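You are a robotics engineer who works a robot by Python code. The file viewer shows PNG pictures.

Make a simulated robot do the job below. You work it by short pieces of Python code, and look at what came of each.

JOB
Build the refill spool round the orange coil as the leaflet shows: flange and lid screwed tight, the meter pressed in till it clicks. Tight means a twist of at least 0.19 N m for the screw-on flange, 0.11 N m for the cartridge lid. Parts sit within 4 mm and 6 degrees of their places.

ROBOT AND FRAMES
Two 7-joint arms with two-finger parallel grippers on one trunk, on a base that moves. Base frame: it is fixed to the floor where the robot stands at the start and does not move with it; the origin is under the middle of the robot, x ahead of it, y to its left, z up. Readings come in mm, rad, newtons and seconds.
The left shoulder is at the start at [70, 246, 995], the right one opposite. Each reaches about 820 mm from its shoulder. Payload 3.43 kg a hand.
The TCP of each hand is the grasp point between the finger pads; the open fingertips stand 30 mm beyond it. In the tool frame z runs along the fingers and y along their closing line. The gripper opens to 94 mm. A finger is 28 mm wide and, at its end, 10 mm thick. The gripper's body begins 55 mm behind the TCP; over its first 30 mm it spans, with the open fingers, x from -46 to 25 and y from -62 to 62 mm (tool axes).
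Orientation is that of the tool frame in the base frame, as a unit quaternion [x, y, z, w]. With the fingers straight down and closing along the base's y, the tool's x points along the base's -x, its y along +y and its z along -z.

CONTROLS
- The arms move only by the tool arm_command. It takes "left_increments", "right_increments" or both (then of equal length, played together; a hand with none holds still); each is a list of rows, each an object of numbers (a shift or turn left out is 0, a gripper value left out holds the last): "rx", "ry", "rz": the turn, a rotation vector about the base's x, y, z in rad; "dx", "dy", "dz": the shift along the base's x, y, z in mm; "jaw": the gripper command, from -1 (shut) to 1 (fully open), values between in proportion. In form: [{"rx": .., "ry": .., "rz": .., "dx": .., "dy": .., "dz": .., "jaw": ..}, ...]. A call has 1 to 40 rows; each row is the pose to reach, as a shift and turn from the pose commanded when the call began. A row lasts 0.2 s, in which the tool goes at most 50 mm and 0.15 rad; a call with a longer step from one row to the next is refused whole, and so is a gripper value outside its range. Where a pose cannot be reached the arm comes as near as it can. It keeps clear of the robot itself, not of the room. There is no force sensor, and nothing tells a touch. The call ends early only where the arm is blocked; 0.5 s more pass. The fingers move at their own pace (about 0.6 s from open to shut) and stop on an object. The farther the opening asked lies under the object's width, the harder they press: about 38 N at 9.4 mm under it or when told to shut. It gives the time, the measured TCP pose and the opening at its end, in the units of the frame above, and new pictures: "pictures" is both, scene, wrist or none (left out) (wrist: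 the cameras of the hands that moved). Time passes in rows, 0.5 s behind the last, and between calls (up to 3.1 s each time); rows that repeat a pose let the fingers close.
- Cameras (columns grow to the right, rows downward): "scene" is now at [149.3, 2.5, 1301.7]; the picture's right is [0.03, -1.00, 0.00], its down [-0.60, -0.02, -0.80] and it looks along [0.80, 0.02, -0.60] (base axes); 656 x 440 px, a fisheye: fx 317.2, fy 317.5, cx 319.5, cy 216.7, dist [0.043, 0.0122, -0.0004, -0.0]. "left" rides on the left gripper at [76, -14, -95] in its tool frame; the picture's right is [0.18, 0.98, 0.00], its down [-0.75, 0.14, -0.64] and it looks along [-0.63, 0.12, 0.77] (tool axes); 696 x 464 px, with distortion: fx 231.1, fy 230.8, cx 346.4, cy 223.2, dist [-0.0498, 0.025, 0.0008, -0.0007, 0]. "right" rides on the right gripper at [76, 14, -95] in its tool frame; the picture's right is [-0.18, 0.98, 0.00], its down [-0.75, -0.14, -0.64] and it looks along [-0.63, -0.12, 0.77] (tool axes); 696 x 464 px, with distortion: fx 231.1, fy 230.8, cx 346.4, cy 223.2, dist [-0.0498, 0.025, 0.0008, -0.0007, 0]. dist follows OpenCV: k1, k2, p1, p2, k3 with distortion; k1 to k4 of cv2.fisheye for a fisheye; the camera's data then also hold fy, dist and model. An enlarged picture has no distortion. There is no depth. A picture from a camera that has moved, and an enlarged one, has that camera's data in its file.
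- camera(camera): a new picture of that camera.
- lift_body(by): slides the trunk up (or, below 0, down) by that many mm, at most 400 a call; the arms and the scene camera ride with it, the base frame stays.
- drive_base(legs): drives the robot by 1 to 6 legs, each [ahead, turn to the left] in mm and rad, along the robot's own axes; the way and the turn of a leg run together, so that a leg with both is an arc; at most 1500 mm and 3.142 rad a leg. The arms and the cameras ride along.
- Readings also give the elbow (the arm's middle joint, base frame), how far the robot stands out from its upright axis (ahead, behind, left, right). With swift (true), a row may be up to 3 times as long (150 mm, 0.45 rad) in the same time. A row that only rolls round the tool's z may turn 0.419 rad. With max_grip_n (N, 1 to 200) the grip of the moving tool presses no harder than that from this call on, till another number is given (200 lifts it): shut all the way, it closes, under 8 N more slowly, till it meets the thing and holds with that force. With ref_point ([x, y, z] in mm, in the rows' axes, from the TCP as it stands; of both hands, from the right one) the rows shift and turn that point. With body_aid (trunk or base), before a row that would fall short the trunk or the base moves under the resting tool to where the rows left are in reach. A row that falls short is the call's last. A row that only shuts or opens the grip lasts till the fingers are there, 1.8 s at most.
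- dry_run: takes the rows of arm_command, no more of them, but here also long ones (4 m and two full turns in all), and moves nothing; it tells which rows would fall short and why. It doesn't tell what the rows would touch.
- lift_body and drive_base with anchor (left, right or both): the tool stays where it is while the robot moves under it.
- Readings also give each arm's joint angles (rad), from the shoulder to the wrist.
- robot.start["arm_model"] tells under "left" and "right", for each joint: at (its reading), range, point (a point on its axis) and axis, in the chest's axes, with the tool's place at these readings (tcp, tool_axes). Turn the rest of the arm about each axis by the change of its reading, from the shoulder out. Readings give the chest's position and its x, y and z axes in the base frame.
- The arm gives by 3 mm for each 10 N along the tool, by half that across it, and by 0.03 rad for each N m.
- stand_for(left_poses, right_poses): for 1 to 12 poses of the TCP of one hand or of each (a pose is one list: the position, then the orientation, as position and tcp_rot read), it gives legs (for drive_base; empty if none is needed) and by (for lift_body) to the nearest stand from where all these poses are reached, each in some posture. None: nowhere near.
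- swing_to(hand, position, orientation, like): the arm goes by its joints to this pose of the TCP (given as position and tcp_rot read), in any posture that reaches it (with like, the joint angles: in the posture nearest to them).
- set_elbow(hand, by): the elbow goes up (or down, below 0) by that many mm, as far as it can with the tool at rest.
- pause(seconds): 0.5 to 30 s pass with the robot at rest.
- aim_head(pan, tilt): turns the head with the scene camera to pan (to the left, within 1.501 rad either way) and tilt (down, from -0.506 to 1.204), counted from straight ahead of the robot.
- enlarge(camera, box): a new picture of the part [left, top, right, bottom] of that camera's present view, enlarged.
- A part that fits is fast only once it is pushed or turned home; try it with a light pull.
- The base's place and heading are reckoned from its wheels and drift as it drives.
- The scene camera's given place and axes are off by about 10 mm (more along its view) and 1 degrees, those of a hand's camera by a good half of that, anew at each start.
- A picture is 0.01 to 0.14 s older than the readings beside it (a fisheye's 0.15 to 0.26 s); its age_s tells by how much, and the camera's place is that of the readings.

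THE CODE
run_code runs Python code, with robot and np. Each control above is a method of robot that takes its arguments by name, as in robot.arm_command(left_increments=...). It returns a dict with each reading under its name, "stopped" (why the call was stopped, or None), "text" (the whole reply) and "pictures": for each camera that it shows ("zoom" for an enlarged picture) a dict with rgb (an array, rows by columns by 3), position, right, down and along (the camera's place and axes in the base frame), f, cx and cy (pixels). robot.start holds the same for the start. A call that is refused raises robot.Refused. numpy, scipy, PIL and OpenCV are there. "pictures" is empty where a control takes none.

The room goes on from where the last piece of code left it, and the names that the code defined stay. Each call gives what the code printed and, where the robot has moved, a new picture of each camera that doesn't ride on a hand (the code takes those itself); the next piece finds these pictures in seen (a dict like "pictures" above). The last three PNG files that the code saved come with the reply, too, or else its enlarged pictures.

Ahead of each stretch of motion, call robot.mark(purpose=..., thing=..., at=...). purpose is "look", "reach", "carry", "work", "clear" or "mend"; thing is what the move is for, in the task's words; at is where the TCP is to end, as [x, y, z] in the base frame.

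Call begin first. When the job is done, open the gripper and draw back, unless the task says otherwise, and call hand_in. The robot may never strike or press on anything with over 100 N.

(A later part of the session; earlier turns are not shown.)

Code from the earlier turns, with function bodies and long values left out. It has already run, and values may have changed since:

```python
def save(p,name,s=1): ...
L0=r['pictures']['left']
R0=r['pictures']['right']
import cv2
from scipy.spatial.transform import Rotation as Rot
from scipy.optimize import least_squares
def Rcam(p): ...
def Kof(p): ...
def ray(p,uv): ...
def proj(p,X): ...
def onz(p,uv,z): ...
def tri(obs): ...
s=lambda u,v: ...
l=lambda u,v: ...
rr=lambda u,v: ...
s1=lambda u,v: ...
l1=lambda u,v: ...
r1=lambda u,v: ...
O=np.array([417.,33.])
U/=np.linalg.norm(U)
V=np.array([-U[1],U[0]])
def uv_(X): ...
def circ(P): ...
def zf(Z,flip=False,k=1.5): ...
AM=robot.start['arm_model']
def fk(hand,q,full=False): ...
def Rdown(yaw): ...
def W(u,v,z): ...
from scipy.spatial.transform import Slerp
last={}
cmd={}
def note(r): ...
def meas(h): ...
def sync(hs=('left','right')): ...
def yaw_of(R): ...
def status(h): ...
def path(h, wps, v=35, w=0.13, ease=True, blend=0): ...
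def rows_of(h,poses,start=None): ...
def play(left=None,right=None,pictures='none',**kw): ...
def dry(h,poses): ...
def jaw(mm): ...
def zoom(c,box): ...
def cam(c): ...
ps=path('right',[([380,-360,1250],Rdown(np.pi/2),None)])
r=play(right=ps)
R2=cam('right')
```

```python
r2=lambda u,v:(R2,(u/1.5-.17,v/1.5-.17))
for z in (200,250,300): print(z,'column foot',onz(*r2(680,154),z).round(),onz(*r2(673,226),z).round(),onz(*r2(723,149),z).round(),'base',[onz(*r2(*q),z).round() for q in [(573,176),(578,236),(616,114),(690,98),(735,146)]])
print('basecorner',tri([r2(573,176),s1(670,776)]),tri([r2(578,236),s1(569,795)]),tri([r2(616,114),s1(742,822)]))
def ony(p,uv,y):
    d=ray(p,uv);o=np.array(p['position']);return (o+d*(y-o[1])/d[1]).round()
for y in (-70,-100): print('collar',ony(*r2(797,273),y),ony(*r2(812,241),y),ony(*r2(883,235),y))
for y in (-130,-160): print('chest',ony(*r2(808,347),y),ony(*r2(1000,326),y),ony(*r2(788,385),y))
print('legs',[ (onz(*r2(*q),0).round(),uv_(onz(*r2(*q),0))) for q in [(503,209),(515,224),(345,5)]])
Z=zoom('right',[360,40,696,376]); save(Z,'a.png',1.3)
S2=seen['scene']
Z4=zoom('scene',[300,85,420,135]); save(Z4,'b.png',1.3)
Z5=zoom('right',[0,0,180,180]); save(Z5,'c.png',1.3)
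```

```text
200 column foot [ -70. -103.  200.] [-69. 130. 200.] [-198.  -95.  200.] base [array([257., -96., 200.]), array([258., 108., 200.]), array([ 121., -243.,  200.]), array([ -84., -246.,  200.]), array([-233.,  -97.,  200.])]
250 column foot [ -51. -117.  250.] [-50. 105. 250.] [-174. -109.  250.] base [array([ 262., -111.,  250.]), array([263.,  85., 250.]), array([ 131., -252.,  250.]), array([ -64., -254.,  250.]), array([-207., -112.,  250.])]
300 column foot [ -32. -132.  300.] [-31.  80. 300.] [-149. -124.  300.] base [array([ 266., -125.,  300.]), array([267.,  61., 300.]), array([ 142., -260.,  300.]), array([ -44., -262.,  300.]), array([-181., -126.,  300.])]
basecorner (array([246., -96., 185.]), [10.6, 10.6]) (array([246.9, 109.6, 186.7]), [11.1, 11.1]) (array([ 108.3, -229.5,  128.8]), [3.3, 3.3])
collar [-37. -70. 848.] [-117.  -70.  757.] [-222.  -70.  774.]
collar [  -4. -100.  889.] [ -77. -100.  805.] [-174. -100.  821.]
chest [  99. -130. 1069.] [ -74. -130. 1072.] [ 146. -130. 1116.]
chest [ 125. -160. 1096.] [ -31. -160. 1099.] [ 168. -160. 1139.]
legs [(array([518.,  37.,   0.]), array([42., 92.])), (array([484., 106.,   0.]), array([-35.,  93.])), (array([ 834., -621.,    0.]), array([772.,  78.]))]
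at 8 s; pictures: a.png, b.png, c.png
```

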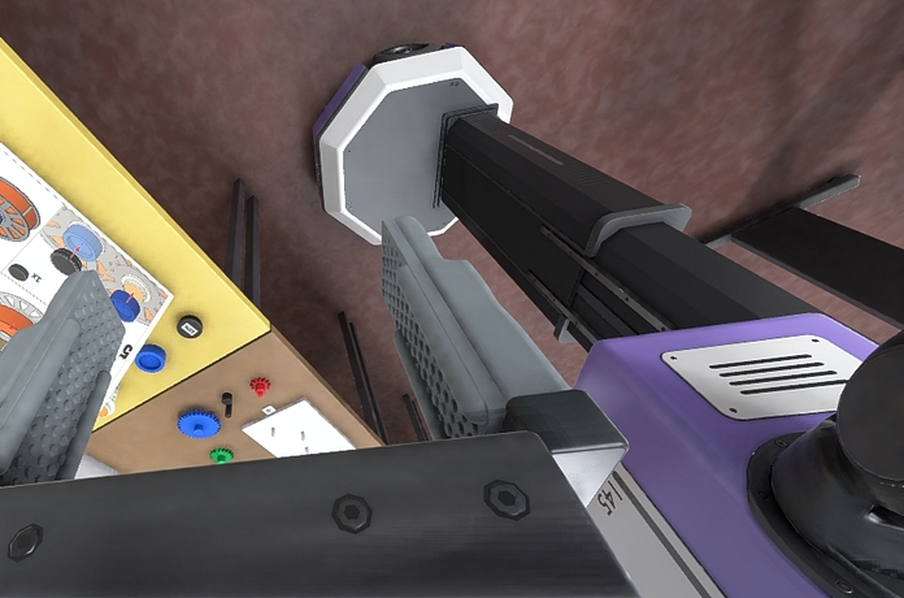

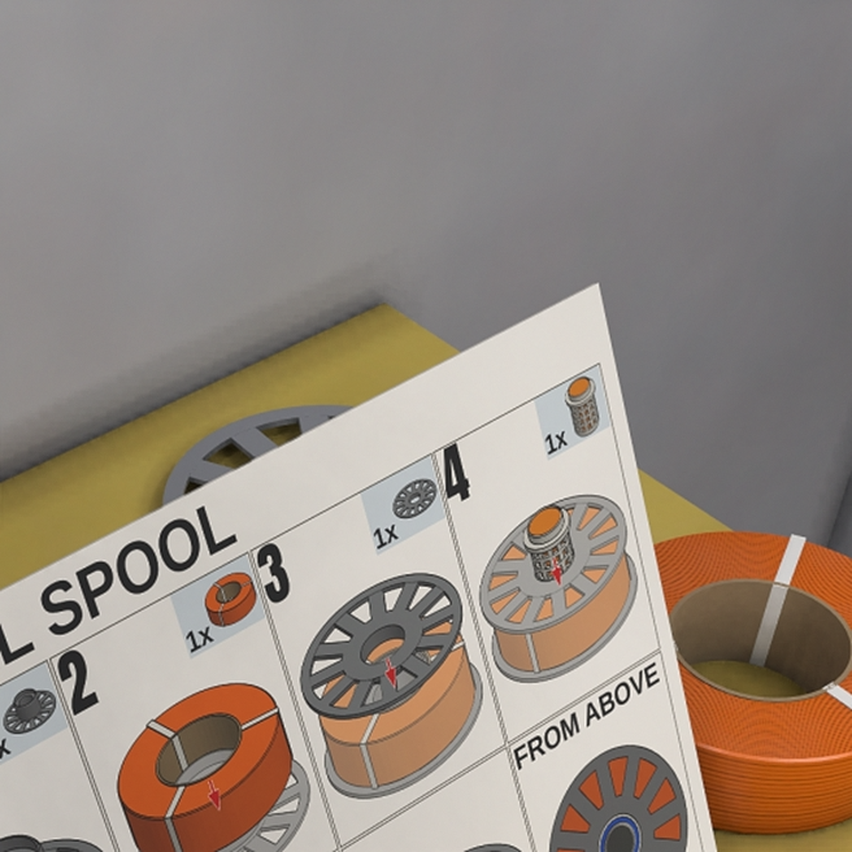

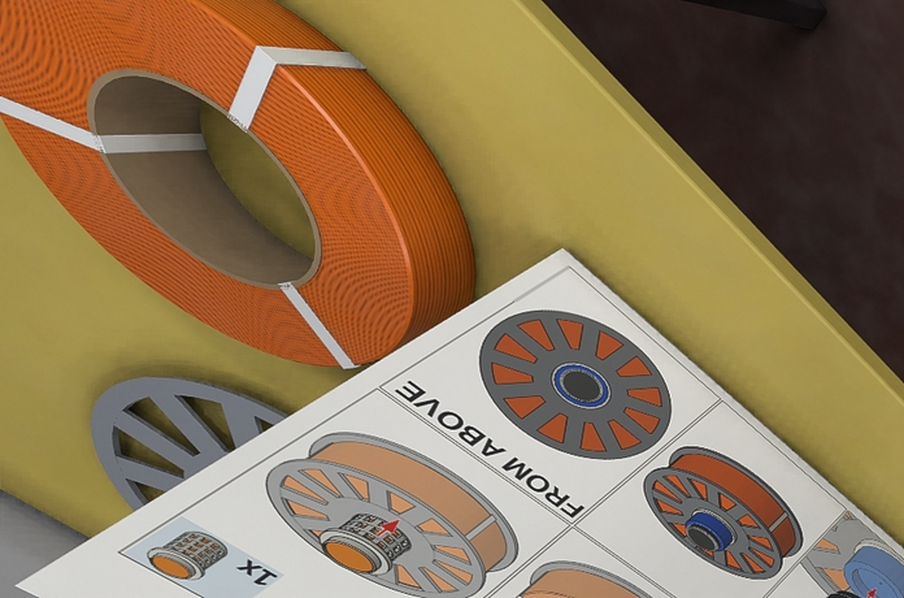

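```python
HEAD=np.arctan2(V[1],V[0]); print(HEAD)
LEAF=np.array([W(165,85,777),W(574,86,777),W(566,234,1045),W(157,233,1045)])
def leaf_dist(P):
    a=LEAF[0];e1=LEAF[1]-a;e2=LEAF[3]-a;P=np.atleast_2d(P)
    s_=np.clip((P-a)@e1/(e1@e1),0,1);t_=np.clip((P-a)@e2/(e2@e2),0,1)
    return np.linalg.norm(P-(a+s_[:,None]*e1+t_[:,None]*e2),axis=1)
def seg(a,b,n=15): return a+np.linspace(0,1,n)[:,None]*(b-a)
def ik(h,X,Rt,q0):
    lo,hi=np.array(AM[h]['range']).T
    def f(q):
        x,R=fk(h,q); return np.r_[(x-X)/100,Rot.from_matrix(R@Rt.T).as_rotvec(),1e-3*(q-q0)]
    o=least_squares(f,np.clip(q0,lo+1e-3,hi-1e-3),bounds=(lo,hi),max_nfev=60)
    return o.x,np.linalg.norm(o.fun[:6])
def arm_pts(h,q,C,Rc):
    X,Rt,P=fk(h,q,True); P=P@Rc.T+C
    return P
def test(h,stand,cz,X,R,q0):
    C=W(stand[0],stand[1],cz); Rc=Rot.from_rotvec([0,0,HEAD+stand[2]]).as_matrix()
    q,e=ik(h,Rc.T@(X-C),Rc.T@R.as_matrix(),np.array(q0,float)); P=arm_pts(h,q,C,Rc)
    return q,e,P,leaf_dist(np.r_[seg(P[1],P[3]),seg(P[3],P[5])]).min()
qR=[2.0,1.0,0.9,1.5,-0.2,-1.5,0.0]; qL=[2.0,1.0,0.9,1.5,0.2,-1.5,0.5]
for stand,cz in [((330,-100,0),1255),((330,-70,0),1255),((330,-100,0.15),1255),((330,-100,0),1200)]:
    print(stand,cz)
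    for n,h,X,R in [('coil','right',W(672,110,850),Rdown(HEAD+1.57)),('coil hi','right',W(690,110,930),Rdown(HEAD+1.57)),('coil@hub','right',W(270,385,865),Rdown(HEAD+1.57)),('hub R','right',W(270,450,850),Rdown(HEAD)),('flange','right',W(615,400,810),Rdown(HEAD)),
                    ('hub L','left',W(270,450,880),Rdown(HEAD)),('cart','left',W(86,349,850),Rdown(HEAD)),('lid','left',W(90,220,815),Rdown(HEAD)),('meter','left',W(100,105,812),Rdown(HEAD))]:
        q,e,P,c=test(h,stand,cz,X,R,qR if h=='right' else qL)
        print('  ',n,q.round(2),round(e,4),'elbow',uv_(P[3]),P[3][2].round(),'clear',c.round())
```

```text
0.46677818911354196
(330, -100, 0) 1255
   coil [ 1.62  1.87  0.6   2.44 -2.03 -1.22 -0.43] 0.0 elbow [858. -97.] 1227.0 clear 149.0
   coil hi [ 2.23  2.57  0.57  2.51 -1.46 -2.23 -0.58] 0.1445 elbow [ 747. -200.] 1092.0 clear 188.0
   coil@hub [ 1.54 -0.09  0.96  1.17 -1.02 -1.18 -0.04] 0.0 elbow [527. 255.] 1229.0 clear 128.0
   hub R [ 1.43 -0.28  0.82  0.67 -0.72 -1.22  1.19] 0.0 elbow [477. 237.] 1197.0 clear 125.0
   flange [ 1.66  0.64  0.62  1.48 -1.14 -0.81  0.91] 0.0 elbow [735. 214.] 1253.0 clear 143.0
   hub L [ 1.68  0.1   0.77  1.21 -0.82 -1.05  1.18] 0.0 elbow [ 75. 261.] 1267.0 clear 174.0
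   cart [ 1.78  0.73  0.65  1.8  -1.34 -0.91  1.24] 0.0 elbow [-96. 198.] 1279.0 clear 135.0
   lid [ 1.63  0.93  0.63  2.14 -1.87 -0.97  1.67] 0.0 elbow [-139.  157.] 1243.0 clear 69.0
   meter [ 1.5   1.02  0.51  2.39 -2.26 -1.1   2.04] 0.0001 elbow [-155.  132.] 1219.0 clear 109.0
(330, -70, 0) 1255
   coil [ 1.58  2.    0.57  2.49 -2.12 -1.22 -0.49] 0.0 elbow [ 846. -106.] 1229.0 clear 149.0
   coil hi [ 2.09  2.57  0.66  2.51 -1.4  -2.13 -0.68] 0.2363 elbow [ 749. -191.] 1120.0 clear 194.0
   coil@hub [ 1.6  -0.08  0.92  1.31 -1.04 -1.11  0.04] 0.0 elbow [529. 287.] 1245.0 clear 139.0
   hub R [ 1.56 -0.25  0.72  0.92 -0.69 -1.08  1.27] 0.0001 elbow [485. 275.] 1229.0 clear 156.0
   flange [ 1.67  0.72  0.64  1.61 -1.29 -0.82  1.04] 0.0 elbow [755. 230.] 1254.0 clear 150.0
   hub L [ 1.74  0.13  0.74  1.37 -0.88 -0.98  1.27] 0.0 elbow [ 67. 289.] 1284.0 clear 189.0
   cart [ 1.73  0.84  0.72  1.91 -1.47 -0.99  1.35] 0.0 elbow [-119.  208.] 1266.0 clear 136.0
   lid [ 1.64  0.96  0.57  2.22 -1.97 -0.98  1.76] 0.0001 elbow [-144.  181.] 1242.0 clear 69.0
   meter [ 1.47  1.02  0.46  2.44 -2.37 -1.14  2.14] 0.0001 elbow [-157.  158.] 1212.0 clear 109.0
(330, -100, 0.15) 1255
   coil [ 1.47  2.15  0.65  2.48 -2.12 -1.15 -0.53] 0.0 elbow [ 834. -100.] 1246.0 clear 149.0
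   coil hi [ 1.79  2.57  0.86  2.51 -1.45 -1.78 -0.82] 0.2124 elbow [ 771. -186.] 1186.0 clear 196.0
   coil@hub [ 1.66  0.08  0.84  1.38 -1.02 -1.04  0.04] 0.0 elbow [520. 294.] 1260.0 clear 143.0
   hub R [ 1.61 -0.08  0.67  1.02 -0.67 -1.01  1.26] 0.0 elbow [479. 284.] 1244.0 clear 165.0
   flange [ 1.7   0.91  0.6   1.63 -1.31 -0.81  1.02] 0.0 elbow [750. 229.] 1255.0 clear 149.0
   hub L [ 1.66 -0.21  0.63  0.94 -0.52 -1.07  0.98] 0.0 elbow [110. 221.] 1257.0 clear 157.0
   cart [ 1.75  0.47  0.68  1.65 -1.19 -0.89  1.12] 0.0 elbow [-77. 178.] 1279.0 clear 133.0
   lid [ 1.54  0.77  0.78  2.03 -1.75 -1.03  1.56] 0.0 elbow [-142.  124.] 1228.0 clear 69.0
   meter [ 1.53  0.82  0.58  2.32 -2.13 -1.08  1.95] 0.0001 elbow [-153.  108.] 1222.0 clear 109.0
(330, -100, 0) 1200
   coil [ 2.12  2.41  0.47  2.51 -1.67 -1.93 -0.59] 0.1102 elbow [ 781. -192.] 1070.0 clear 147.0
   coil hi [ 2.26  2.41  0.73  2.51 -0.95 -2.48 -0.29] 0.2664 elbow [ 784. -172.] 1054.0 clear 190.0
   coil@hub [ 1.64 -0.03  1.03  1.28 -0.97 -1.27  0.02] 0.0 elbow [542. 259.] 1206.0 clear 123.0
   hub R [ 1.56 -0.18  0.95  0.87 -0.78 -1.3   1.31] 0.0 elbow [501. 250.] 1180.0 clear 120.0
   flange [ 1.82  0.71  0.61  1.61 -1.11 -0.91  0.96] 0.0 elbow [752. 200.] 1233.0 clear 141.0
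   hub L [ 1.81  0.15  0.81  1.31 -0.77 -1.14  1.22] 0.0 elbow [ 61. 256.] 1248.0 clear 165.0
   cart [ 1.94  0.79  0.64  1.91 -1.25 -1.01  1.25] 0.0 elbow [-109.  181.] 1255.0 clear 135.0
   lid [ 1.77  1.07  0.65  2.28 -1.73 -1.12  1.62] 0.0 elbow [-161.  127.] 1208.0 clear 69.0
   meter [ 1.77  1.06  0.42  2.51 -2.01 -1.15  1.93] 0.082 elbow [-164.  123.] 1203.0 clear 95.0
at 8 s; pictures: none, as the robot has not moved
```

```python
p0=np.array([2.6,-1.7]);h0=0.005; goal=W(335,-95,0)[:2]
h1=h0-0.75; dh=HEAD-h1
d1=np.array([np.cos(h1),np.sin(h1)]); da=np.array([np.sin(HEAD)-np.sin(h1),-np.cos(HEAD)+np.cos(h1)])
Ls,Rr=np.linalg.solve(np.c_[d1,da],goal-p0); print(Ls,Rr,dh,goal)
legs=[[0,-0.75],[float(Ls),0],[float(Rr*dh),float(dh)]]
robot.mark(purpose='reach',thing='orange coil',at=[float(x) for x in W(695,285,1250)])
r=note(robot.drive_base(legs=legs)); print(r['text']); sync()
S3=r['pictures']['scene']; save(S3,'a.png',2)
L3=cam('left'); R3=cam('right'); save(L3,'b.png',1.5); save(R3,'c.png',1.5)
```

```text
417.2902693247766 153.8778582140358 1.211778189113542 [ 482.917 -308.914]
clock: 16.5
left_position: [798.9, 112.3, 1312.0]
left_tcp_rot: [-0.234, 0.972, 0.0, 0.0]
left_opening: 93.9
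left_joint angles: [2.957, 0.197, 0.206, 1.604, 0.274, -1.676, 0.719]
left_elbow: [478.4, 19.4, 1532.7]
right_position: [979.7, -461.1, 1250.5]
right_tcp_rot: [0.853, -0.522, -0.002, -0.002]
right_opening: 93.8
right_joint angles: [2.667, 1.398, 0.977, 2.04, -0.204, -2.498, 0.07]
right_elbow: [820.3, -730.0, 1311.8]
trunk travel left (down, up): [-835.0, 5.0]
robot x, y, heading: [475.8, -315.9, 0.472]
stands out: [540.0, 272.0, 359.0, 597.0]
chest position: [478.1, -313.0, 1254.9]
chest axes: [[0.8907, 0.4545, -0.0006], [-0.4545, 0.8907, -0.0002], [0.0004, 0.0005, 1.0]]
head pan, tilt: [-0.202, 0.949]
at 16 s; pictures: scene, a.png, b.png, c.png
```

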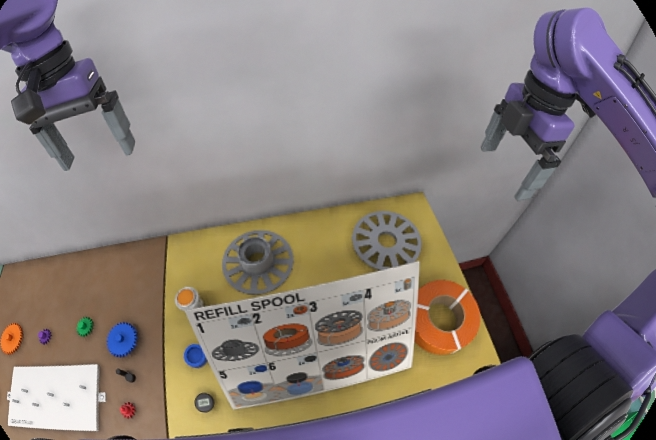

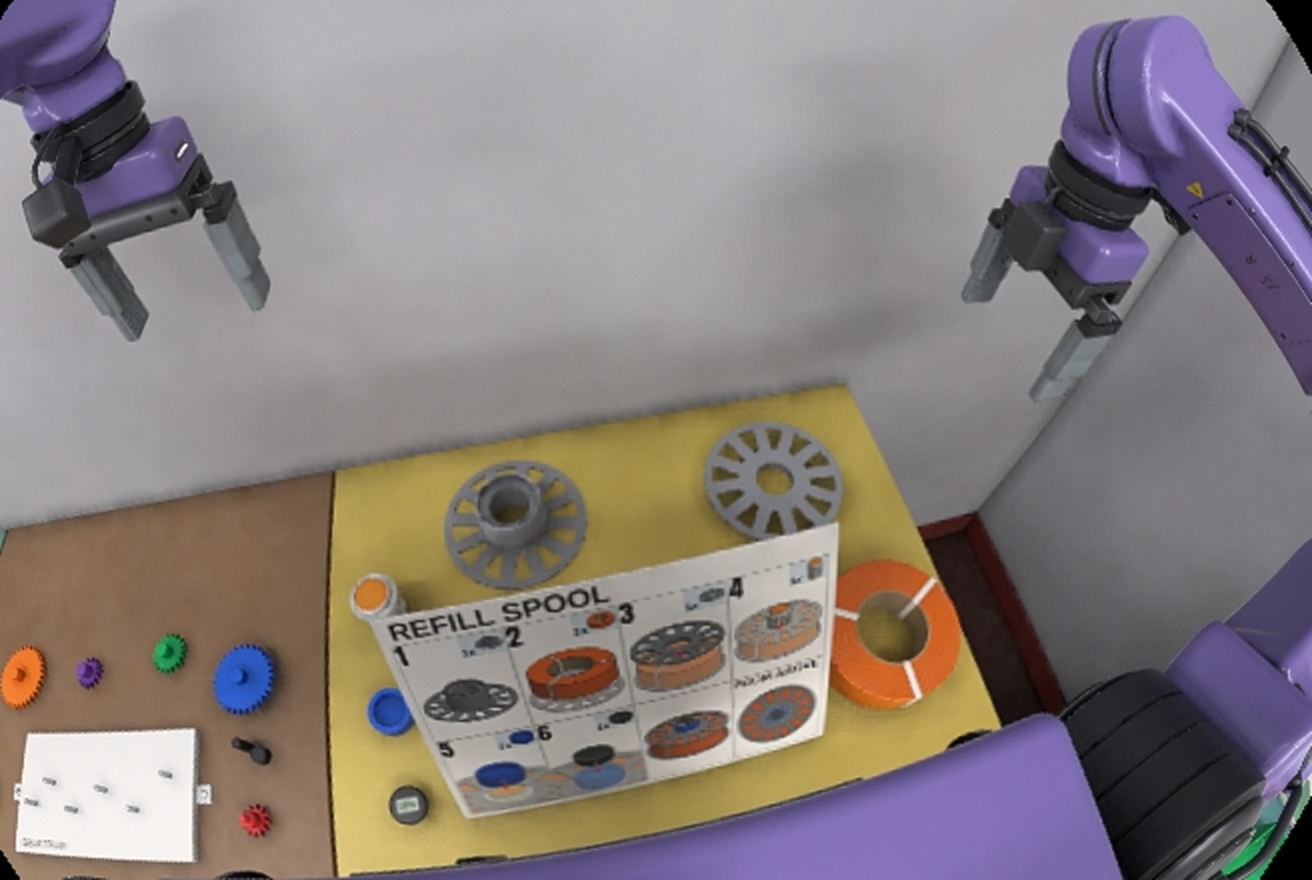

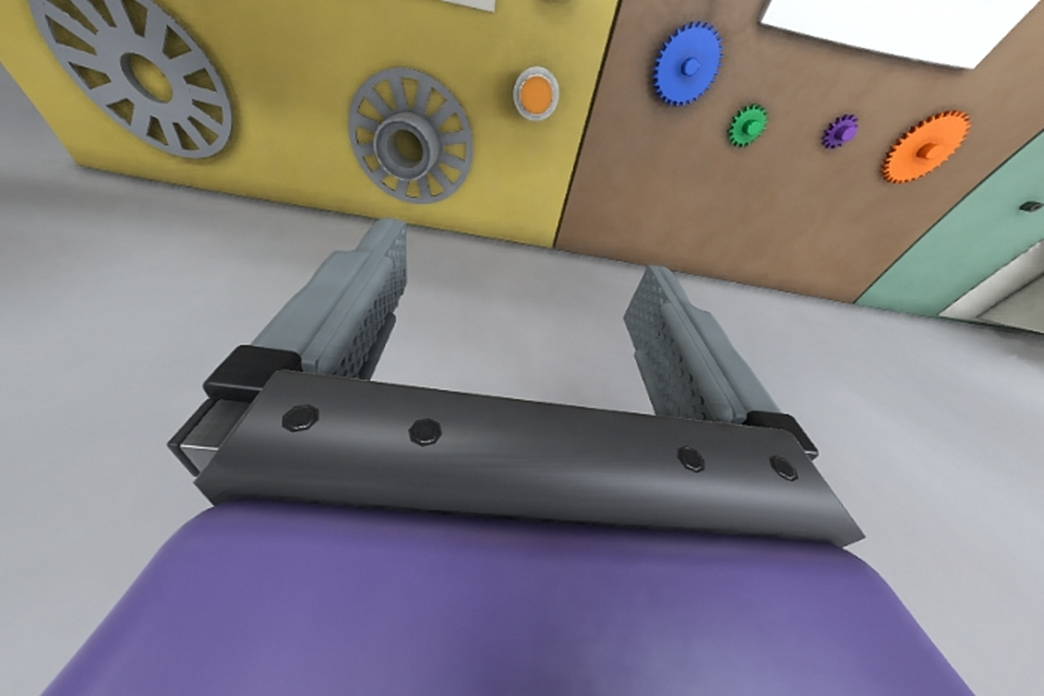

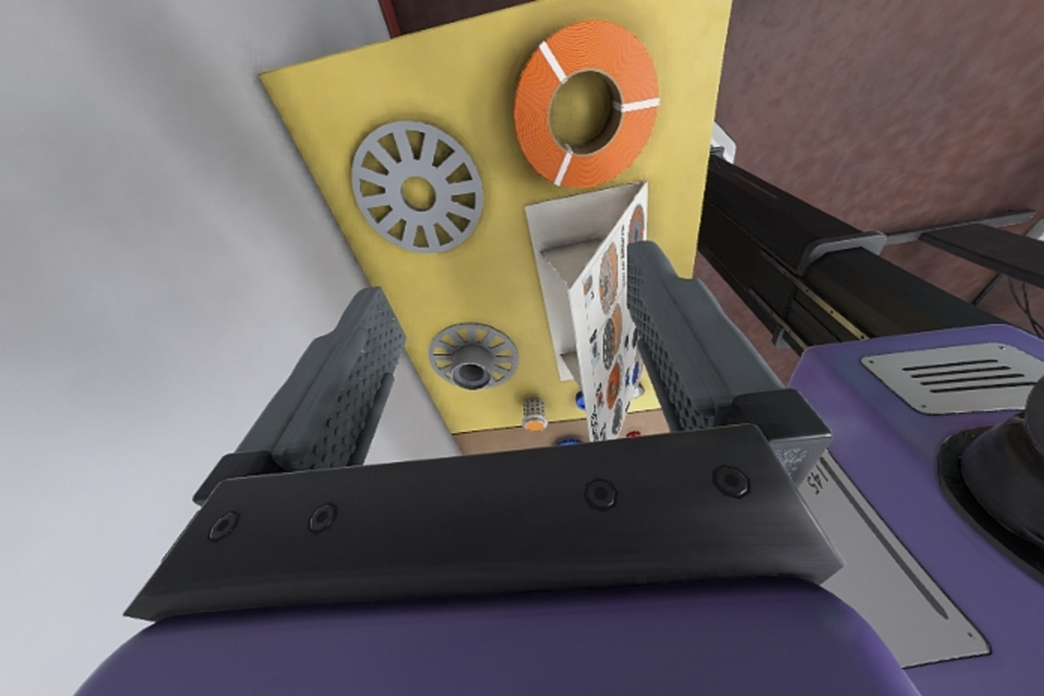

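```python
SH={}
def shot(name,c,box):
    Z=zoom(c,box); Z['cam']=c; SH[name]=Z; return Z
def sq(cx,cy,h): return [cx-h,cy-h,cx+h,cy+h]
def sheet(names,fn,cols=2,size=700):
    ims=[]
    for n in names:
        a=SH[n]['rgb'] if isinstance(n,str) else n
        k=size/max(a.shape[:2]); b=np.zeros((size,size,3),np.uint8); a=cv2.resize(a,None,fx=k,fy=k,interpolation=cv2.INTER_CUBIC)[:size,:size]; b[:a.shape[0],:a.shape[1]]=a; ims.append(b)
    while len(ims)%cols: ims.append(np.zeros_like(ims[0]))
    save(np.vstack([np.hstack(ims[i:i+cols]) for i in range(0,len(ims),cols)]),fn)
shot('hubS3','scene',sq(258,262,42)); shot('hubL3','left',sq(274,90,52)); shot('hubR3','right',sq(316,237,38))
shot('flS3','scene',sq(387,240,42)); shot('flL3','left',[15,0,160,115]); shot('flR3','right',sq(278,124,52))
shot('coS3','scene',sq(447,318,44)); shot('coR3','right',sq(391,69,62))
for k,v in SH.items(): print(k,v['rgb'].shape,v['f'])
save(SH['hubS3'],'a.png',1.4); save(SH['hubL3'],'b.png',1.4); save(SH['hubR3'],'c.png',1.4)
```

```text
hubS3 (656, 656, 3) 2319.6
hubL3 (460, 696, 3) 978.2
hubR3 (460, 696, 3) 1389.4
flS3 (656, 656, 3) 2327.0
flL3 (460, 696, 3) 885.8
flR3 (460, 696, 3) 985.9
coS3 (656, 656, 3) 1815.0
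coR3 (460, 696, 3) 820.2
at 16 s; pictures: a.png, b.png, c.png
```

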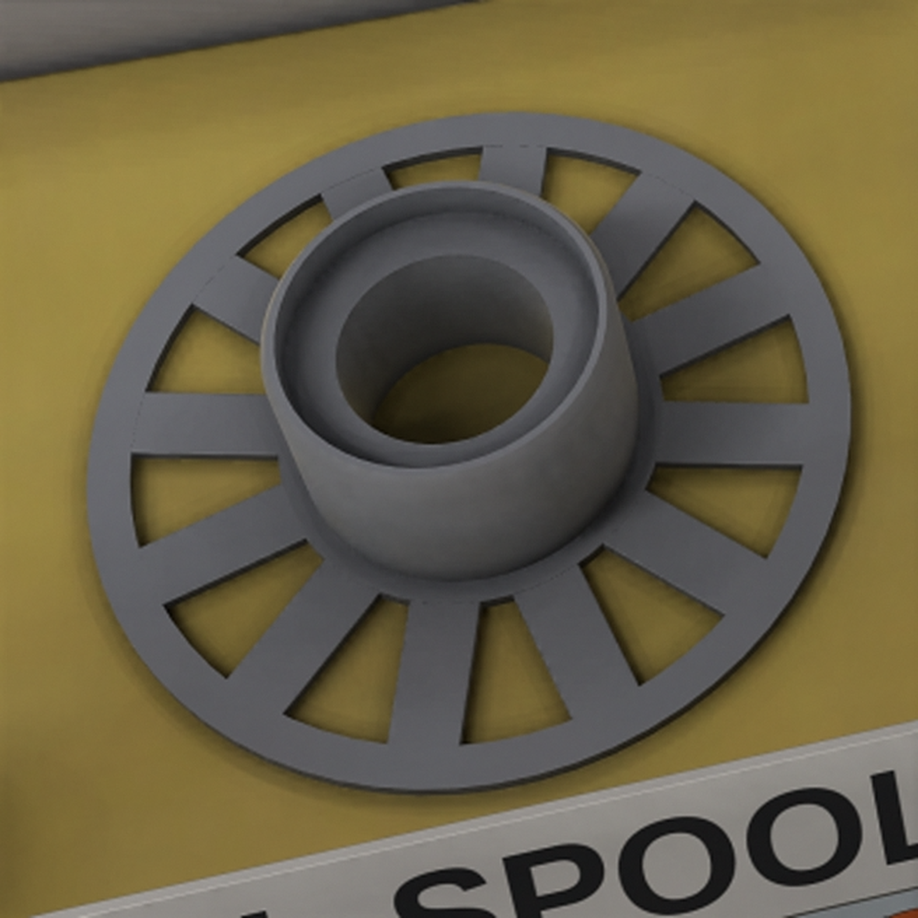

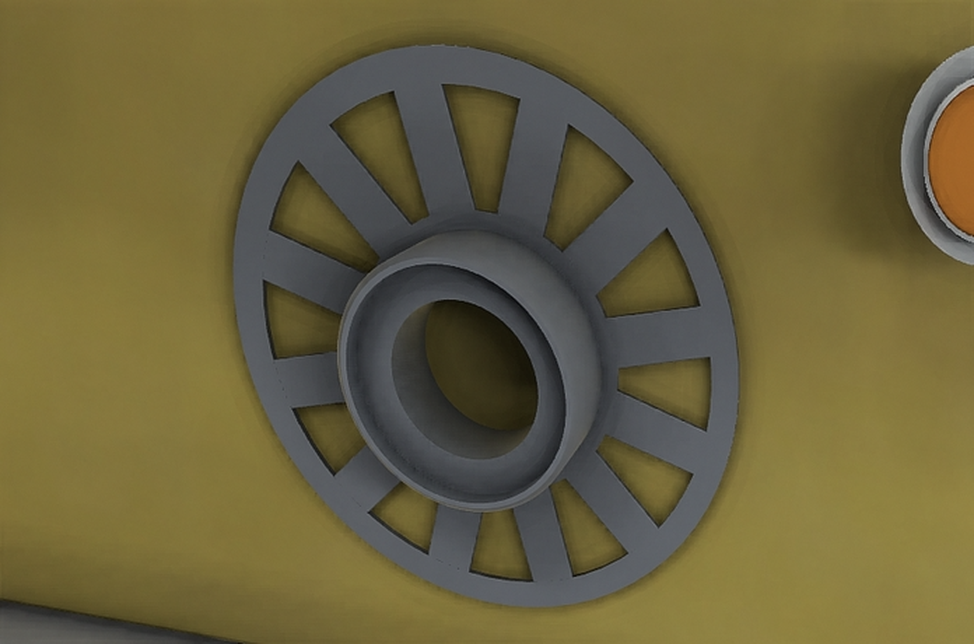

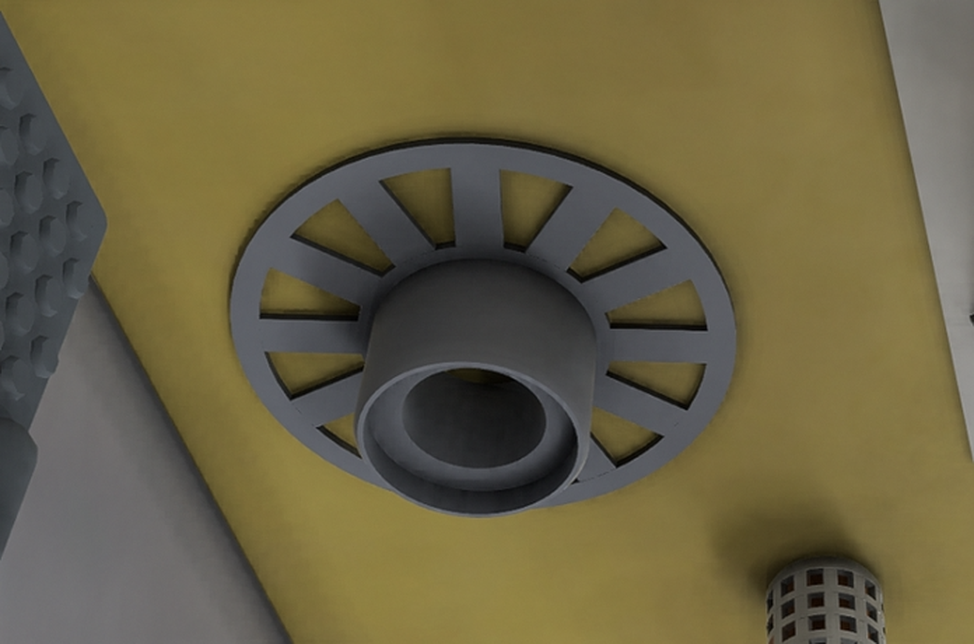

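```python
sheet(['flS3','flR3'],'a.png'); sheet(['coS3','coR3'],'b.png'); save(SH['flL3'],'c.png',1.4)
```

```text
at 16 s; pictures: a.png, b.png, c.png
```

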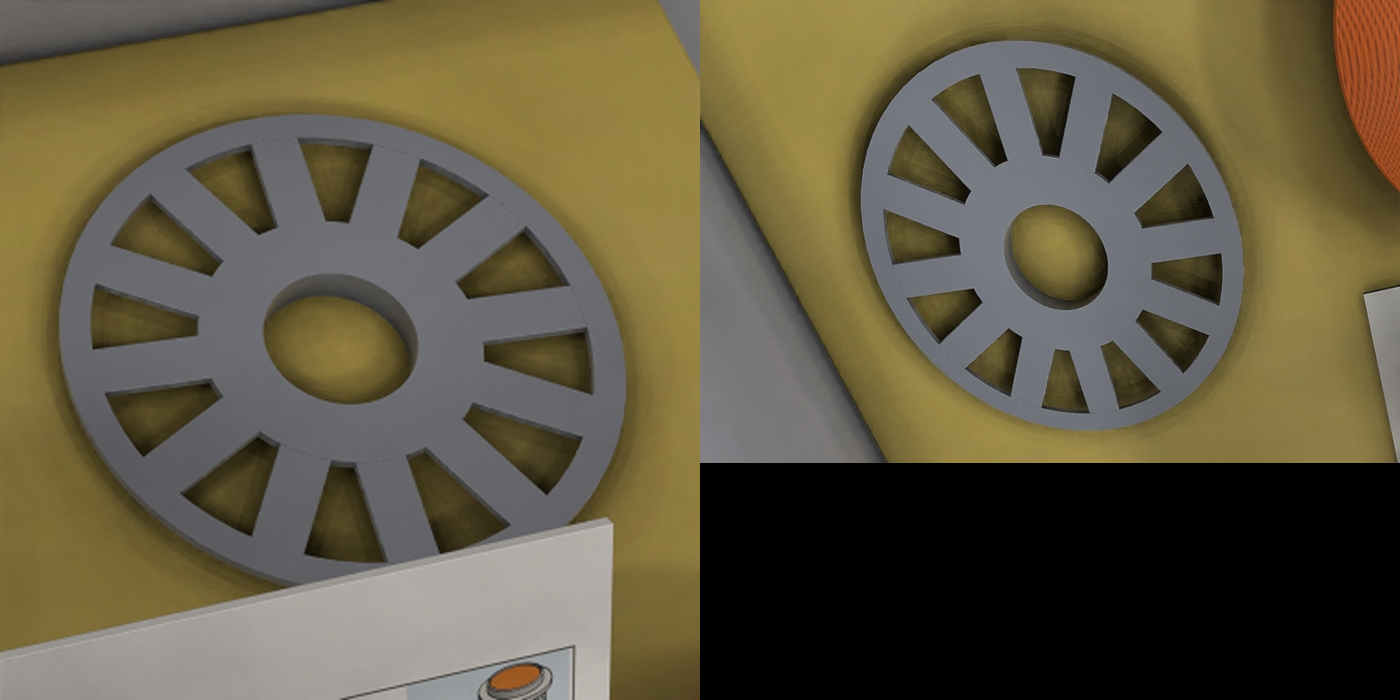

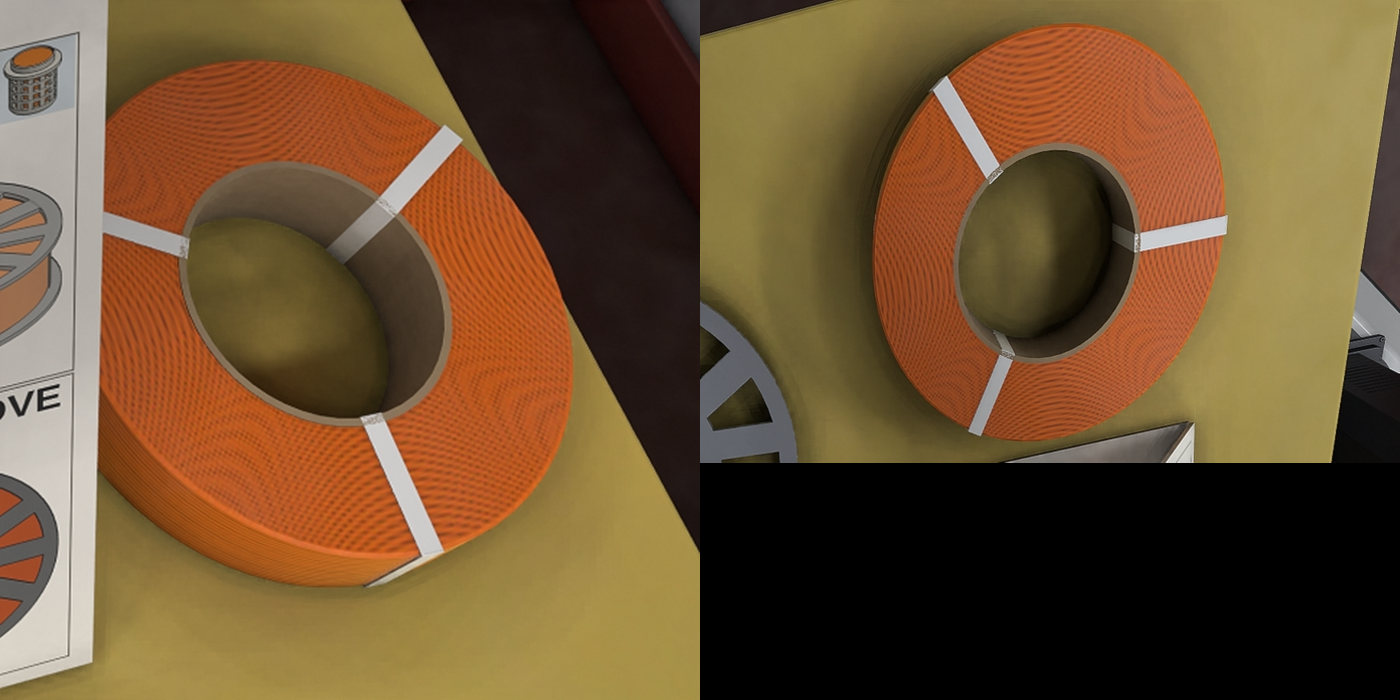

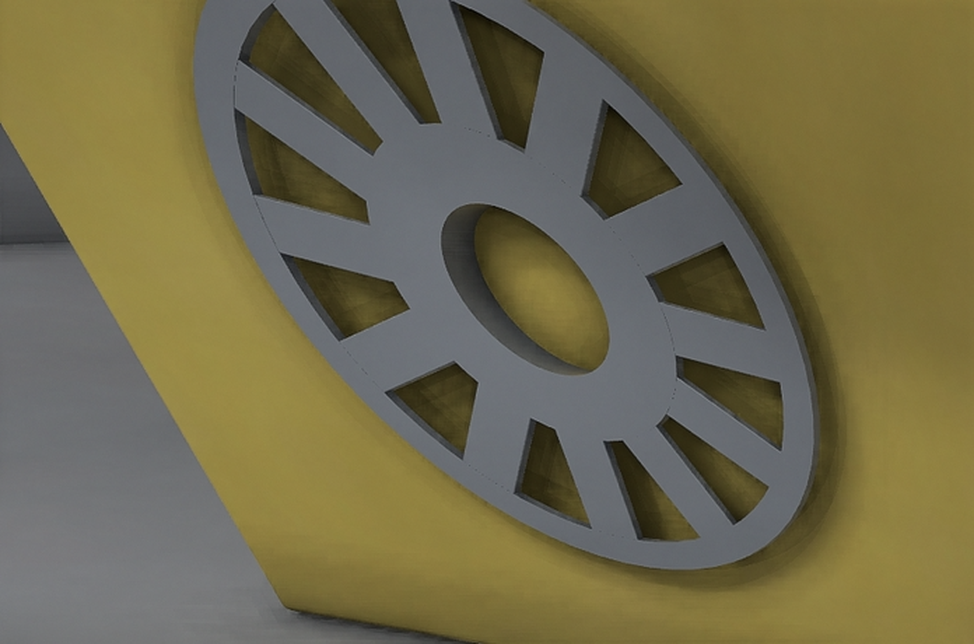

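```python
from scipy.ndimage import map_coordinates, gaussian_filter
def conic(P):
    m=P.mean(0); s_=P.std(); Q=(P-m)/s_
    A=np.c_[Q[:,0]**2,Q[:,0]*Q[:,1],Q[:,1]**2,Q[:,0],Q[:,1]]
    c=np.linalg.lstsq(A,np.ones(len(Q)),rcond=None)[0]
    M=np.array([[c[0],c[1]/2],[c[1]/2,c[2]]]); ce=-np.linalg.solve(M,c[3:]/2); k=1+ce@M@ce
    w,v=np.linalg.eigh(M/k); return ce*s_+m, v@np.diag(s_/np.sqrt(np.abs(w)))
def ell_d(E,P):
    c,B=E; q=np.linalg.solve(B,(P-c).T).T; r=np.linalg.norm(q,axis=1); g=np.linalg.norm(np.linalg.solve(B.T,(q/r[:,None]).T),axis=0); return (r-1)/g
def snap(Z,P,N,rng=3.,thr=2.0,sig=0.8):
    if ('g',sig) not in Z: Z[('g',sig)]=[gaussian_filter(Z['rgb'][:,:,k].astype(float),sig) for k in range(3)]
    ts=np.arange(-rng-.5,rng+.51,.25); Q=P[:,None]+N[:,None]*ts[None,:,None]
    I=np.stack([map_coordinates(g,[Q[...,1],Q[...,0]],order=1,mode='nearest') for g in Z[('g',sig)]],-1)
    G=np.linalg.norm(I[:,4:]-I[:,:-4],axis=-1); tt=ts[2:-2]; i=G.argmax(1)
    h,w=Z['rgb'].shape[:2]
    ok=(i>0)&(i<len(tt)-1)&(G.max(1)>thr)&(P[:,0]>3)&(P[:,0]<w-4)&(P[:,1]>3)&(P[:,1]<h-4)
    Wt=np.clip(G-0.75*G.max(1)[:,None],0,None)*(np.abs(tt[None]-tt[i][:,None])<1.6)
    t=(Wt*tt).sum(1)/(Wt.sum(1)+1e-9)
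    return (P+N*t[:,None]),ok
OBS=[]  # (shot, circle, pixels)
def trace(sh,cid,pts,k=1.,off=(0,0),rng=3.,arc=False,auto=True,thr=2.):
    Z=SH[sh]; P=(np.array(pts,float)-off+.5)/k-.5
    if auto:
        E=conic(P); 
        a=np.linspace(0,2*np.pi,120,endpoint=False)
        if arc:
            q=np.linalg.solve(E[1],(P-E[0]).T); an=np.unwrap(np.arctan2(q[1],q[0])); a=np.linspace(an[0],an[-1],80)
        cs=np.c_[np.cos(a),np.sin(a)]; C=E[0]+cs@E[1].T; N=np.linalg.solve(E[1].T,cs.T).T; N/=np.linalg.norm(N,axis=1)[:,None]
        Q,ok=snap(Z,C,N,rng,thr); Q=Q[ok]; keep=np.ones(len(Q),bool)
        for th in (2,1.2,.8,.6): E=conic(Q[keep]); keep=np.abs(ell_d(E,Q))<th
        P=Q[keep]
    OBS[:]=[o for o in OBS if not(o[0]==sh and o[1]==cid)]; OBS.append((sh,cid,P)); return len(P)
k=1.4
print(trace('hubS3','b_rim',[(88,480),(140,305),(290,165),(520,112),(750,185),(851,400)],k,arc=True),
trace('hubS3','h_in',[(274,350),(330,232),(455,190),(560,225),(599,310),(530,432),(410,466),(305,425)],k,rng=2.5),
trace('hubS3','h_bore',[(336,360),(370,288),(455,254),(530,280),(553,335),(510,420),(430,443),(360,417)],k),
trace('hubL3','b_rim',[(234,275),(275,120),(430,44),(600,120),(739,385),(690,540),(560,607),(380,550),(275,420)],k),
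trace('hubL3','h_in',[(347,350),(370,290),(425,264),(505,298),(566,410),(545,472),(490,502),(395,460)],k,rng=2.5),
trace('hubL3','h_bore',[(392,360),(408,316),(448,299),(505,326),(538,395),(522,442),(483,459),(420,425)],k),
trace('hubR3','b_rim',[(355,473),(260,390),(232,310),(300,197),(465,142),(650,203),(736,345),(690,450),(590,500)],k,arc=True),
trace('hubR3','h_in',[(361,425),(395,380),(465,367),(545,392),(578,445),(548,497),(480,513),(395,487)],k,rng=2.5),
trace('hubR3','h_bore',[(403,412),(425,378),(470,368),(525,385),(546,422),(525,457),(478,467),(425,450)],k))
kS=700/656;kR=700/696
print(trace('flS3','f_rim',[(230,565),(110,460),(59,330),(130,175),(310,114),(520,183),(626,375),(595,495)],kS,arc=True),
trace('flS3','f_hole',[(264,328),(285,288),(332,273),(392,295),(418,347),(398,388),(350,404),(290,382)],kS),
trace('flR3','f_rim',[(861,200),(900,90),(1015,40),(1160,105),(1244,270),(1200,385),(1090,431),(935,360)],kR,(700,0)),
trace('flR3','f_hole',[(1004,247),(1016,216),(1046,204),(1088,223),(1108,265),(1097,297),(1066,310),(1025,291)],kR,(700,0)),
trace('flL3','f_hole',[(441,240),(452,211),(478,203),(555,242),(609,335),(600,366),(572,375),(492,335)],k),
trace('coS3','c_in',[(187,262),(210,195),(280,168),(390,213),(445,320),(425,385),(350,420),(240,372)],kS),
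trace('coR3','c_in',[(958,270),(985,190),(1060,149),(1112,175),(1136,240),(1110,315),(1035,359),(980,333)],kR,(700,0),rng=2.5),
trace('coR3','c_out',[(874,265),(925,105),(1070,23),(1180,80),(1226,210),(1170,365),(1025,441),(920,390)],kR,(700,0)),
trace('coS3','c_out',[(112,118),(170,75),(250,60),(400,100),(520,215),(573,365),(520,500),(380,556),(220,520),(110,415)],kS,arc=True))
PAR={};PRI={}
def par(n,v,sig=1e3): PAR[n]=float(v); PRI[n]=(float(v),sig)
for c,(st,sr) in dict(scene=(10,.017),left=(4,.008),right=(4,.008)).items():
    for i in range(3): par(f'{c}_t{i}',0,st); par(f'{c}_r{i}',0,sr)
hb=W(270,450,0); fl=W(615,430,0); co=W(672,175,0)
for n,v in dict(zt=777,bx=hb[0],by=hb[1],fx=fl[0],fy=fl[1],cx=co[0],cy=co[1],Rb=100,Rhin=40,Hh=62,Rbore=27,Hl=50,Rf=100,Rfh=27,Hf=14,Rci=45,Rco=88,Hc=58).items(): par(n,v)
par('tb',3.5,.5)
CIR=dict(b_rim=lambda p:(p['bx'],p['by'],p['zt']+p['tb'],p['Rb']),h_in=lambda p:(p['bx'],p['by'],p['zt']+p['Hh'],p['Rhin']),h_bore=lambda p:(p['bx'],p['by'],p['zt']+p['Hl'],p['Rbore']),
 f_rim=lambda p:(p['fx'],p['fy'],p['zt']+p['Hf'],p['Rf']),f_hole=lambda p:(p['fx'],p['fy'],p['zt']+p['Hf'],p['Rfh']),
 c_in=lambda p:(p['cx'],p['cy'],p['zt']+p['Hc'],p['Rci']),c_out=lambda p:(p['cx'],p['cy'],p['zt']+p['Hc']-1,p['Rco']))
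def fix(Z,p=None,c=None):
    p=p or PAR; c=c or Z['cam']; R=Rcam(Z); n=Z.get('name')
    pos=np.array(Z['position'],float)+R@np.array([p[f'{c}_t{i}'] for i in range(3)])
    R=R@Rot.from_rotvec([p[f'{c}_r{i}'] for i in range(3)]).as_matrix()
    g=Z.get('grp')
    if g and g+'_dx' in p:
        pos=pos+[p[g+'_dx'],p[g+'_dy'],p[g+'_dz']]; R=Rot.from_rotvec([p[g+'_rx'],p[g+'_ry'],p[g+'_rz']]).as_matrix()@R
    o={k:Z[k] for k in('f','cx','cy','fy','dist','model') if k in Z}; o.update(position=pos,right=R[:,0],down=R[:,1],along=R[:,2]); return o
def cres(F,c,P):
    X=np.atleast_2d(onz(F,P,c[2])); d=X[:,:2]-c[:2]; r=np.linalg.norm(d,axis=1)
    Y=np.c_[np.array(c[:2])+d/r[:,None]*c[3],X[:,2]]; T=np.c_[-d[:,1],d[:,0],0*r]/r[:,None]
    a=np.atleast_2d(proj(F,Y)); t=np.atleast_2d(proj(F,Y+T*.1))-a; t/=np.linalg.norm(t,axis=1)[:,None]
    return (P-a)[:,0]*t[:,1]-(P-a)[:,1]*t[:,0]
EXTRA=[]
def solve(free=None,show=True,obs=None):
    names=[n for n in PAR if free is None or n in free]; ob=OBS if obs is None else obs
    def f(x,rep=False):
        p=dict(PAR); p.update(zip(names,x)); out=[]; Fs={}
        for sh,cid,P in ob:
            if sh not in Fs: Fs[sh]=fix(SH[sh],p)
            r=cres(Fs[sh],CIR[cid](p),P); out.append(r/np.sqrt(max(1,len(r)/12))/0.4)
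            if rep: print(f'{sh}/{cid}:{np.sqrt((r**2).mean()):.2f}',end='  ')
        for e in EXTRA: out.append(e(p))
        out.append([(p[n]-PRI[n][0])/PRI[n][1] for n in names]); return np.concatenate(out)
    x0=np.array([PAR[n] for n in names]); sc=np.array([.003 if '_r' in n and n[-1] in '012xyz' else 1 for n in names])
    o=least_squares(f,x0,x_scale=sc,diff_step=None); PAR.update(zip(names,map(float,o.x)))
    sd=np.sqrt(np.diag(np.linalg.pinv(o.jac.T@o.jac)))
    if show:
        f(o.x,True); print(); print('; '.join(f'{n} {v:.4f}±{s_:.4f}' if sc[i]<1 else f'{n} {v:.1f}±{s_:.1f}' for i,(n,v,s_) in enumerate(zip(names,o.x,sd)) if not n.startswith('g')))
solve()
def overlay(sh,cids,fn=None,k=1.4):
    Z=SH[sh]; im=cv2.resize(Z['rgb'],None,fx=k,fy=k,interpolation=cv2.INTER_CUBIC).copy(); F=fix(Z); a=np.linspace(0,2*np.pi,90,endpoint=False)
    for c in cids:
        c=CIR[c](PAR) if isinstance(c,str) else c
        for u,v in (proj(F,np.c_[c[0]+c[3]*np.cos(a),c[1]+c[3]*np.sin(a),0*a+c[2]])+.5)*k-.5:
            if abs(u)<5000 and abs(v)<5000: cv2.circle(im,(int(u*16),int(v*16)),16,(0,255,0),-1,cv2.LINE_AA,4)
    if fn: save(im,fn)
    return im
```

```text
33 120 120 65 78 120 65 62 120
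64 120 89 120 120 110 110 85 44
hubS3/b_rim:0.94  hubS3/h_in:0.36  hubS3/h_bore:0.20  hubL3/b_rim:0.22  hubL3/h_in:0.19  hubL3/h_bore:0.11  hubR3/b_rim:0.35  hubR3/h_in:1.12  hubR3/h_bore:0.45  flS3/f_rim:0.31  flS3/f_hole:0.17  flR3/f_rim:0.35  flR3/f_hole:0.15  flL3/f_hole:0.10  coS3/c_in:0.77  coR3/c_in:0.23  coR3/c_out:0.22  coS3/c_out:1.12  
scene_t0 -0.9±3.1; scene_r0 0.0111±0.0008; scene_t1 -0.1±3.0; scene_r1 -0.0004±0.0028; scene_t2 -7.8±3.5; scene_r2 0.0012±0.0037; left_t0 -3.5±3.8; left_r0 -0.0042±0.0014; left_t1 5.2±3.1; left_r1 0.0094±0.0031; left_t2 0.3±2.9; left_r2 -0.0032±0.0035; right_t0 4.4±3.2; right_r0 0.0087±0.0010; right_t1 -1.4±3.6; right_r1 0.0027±0.0030; right_t2 4.2±3.1; right_r2 -0.0024±0.0036; zt 780.4±5.8; bx 943.0±3.1; by 2.2±3.4; fx 1097.6±3.5; fy -328.7±3.1; cx 899.3±3.0; cy -502.8±3.5; Rb 99.3±0.8; Rhin 40.2±0.3; Hh 57.3±0.7; Rbore 27.2±0.2; Hl 45.5±0.6; Rf 99.2±0.8; Rfh 27.2±0.2; Hf 14.9±0.6; Rci 45.5±0.4; Rco 90.3±0.8; Hc 52.7±0.9; tb 3.5±0.5
at 16 s; pictures: none, as the robot has not moved
```

```python
shot('fingRa','right',[180,180,300,320]); shot('fingRb','right',[390,150,530,300])
save(SH['fingRa'],'a.png',1.8); save(SH['fingRb'],'b.png',1.8)
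def tool_of(Z,c):
    m=MOUNT[c]; Rt=Rcam(Z)@m[1].T; return np.array(Z['position'])-Rt@m[0],Rt
def mount(c):
    y=-14 if c=='left' else 14
    P=L0 if c=='left' else R0; Rt=Rot.from_quat(robot.start[c+'_tcp_rot']).as_matrix()
    return Rt.T@(P['position']-np.array(robot.start[c+'_position'])),Rt.T@Rcam(P)
MOUNT={c:mount(c) for c in('left','right')}; print(MOUNT)
for n in('fingRa','fingRb'):
    Z=SH[n]; t,Rt=tool_of(Z,'right'); sg=-1 if n=='fingRa' else 1
    for q in [(14,46.9,30),(-14,46.9,30),(14,56.9,30),(14,46.9,0),(-14,46.9,0)]:
        X=t+Rt@(np.array(q)*[1,sg,1]); print(n,q,(proj(Z,X)*1.8).round(),(proj(fix(Z),X)*1.8).round())
```

```text
{'left': (array([ 75.79 , -13.7  , -94.849]), array([[ 0.183, -0.753, -0.632],
       [ 0.983,  0.141,  0.117],
       [ 0.001, -0.643,  0.766]])), 'right': (array([ 77.069,  15.654, -95.2  ]), array([[-0.186, -0.753, -0.631],
       [ 0.983, -0.142, -0.12 ],
       [ 0.   , -0.642,  0.766]]))}
fingRa (14, 46.9, 30) [788.  32.] [728.  49.]
fingRa (-14, 46.9, 30) [882. 231.] [830. 254.]
fingRa (14, 56.9, 30) [701.  47.] [639.  64.]
fingRa (14, 46.9, 0) [699. 203.] [624. 228.]
fingRa (-14, 46.9, 0) [820. 414.] [757. 444.]
fingRb (14, 46.9, 30) [401.  53.] [368.  68.]
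fingRb (-14, 46.9, 30) [397. 270.] [367. 290.]
fingRb (14, 56.9, 30) [498.  37.] [467.  52.]
fingRb (14, 46.9, 0) [486. 199.] [449. 220.]
fingRb (-14, 46.9, 0) [469. 434.] [437. 461.]
at 16 s; pictures: a.png, b.png
```

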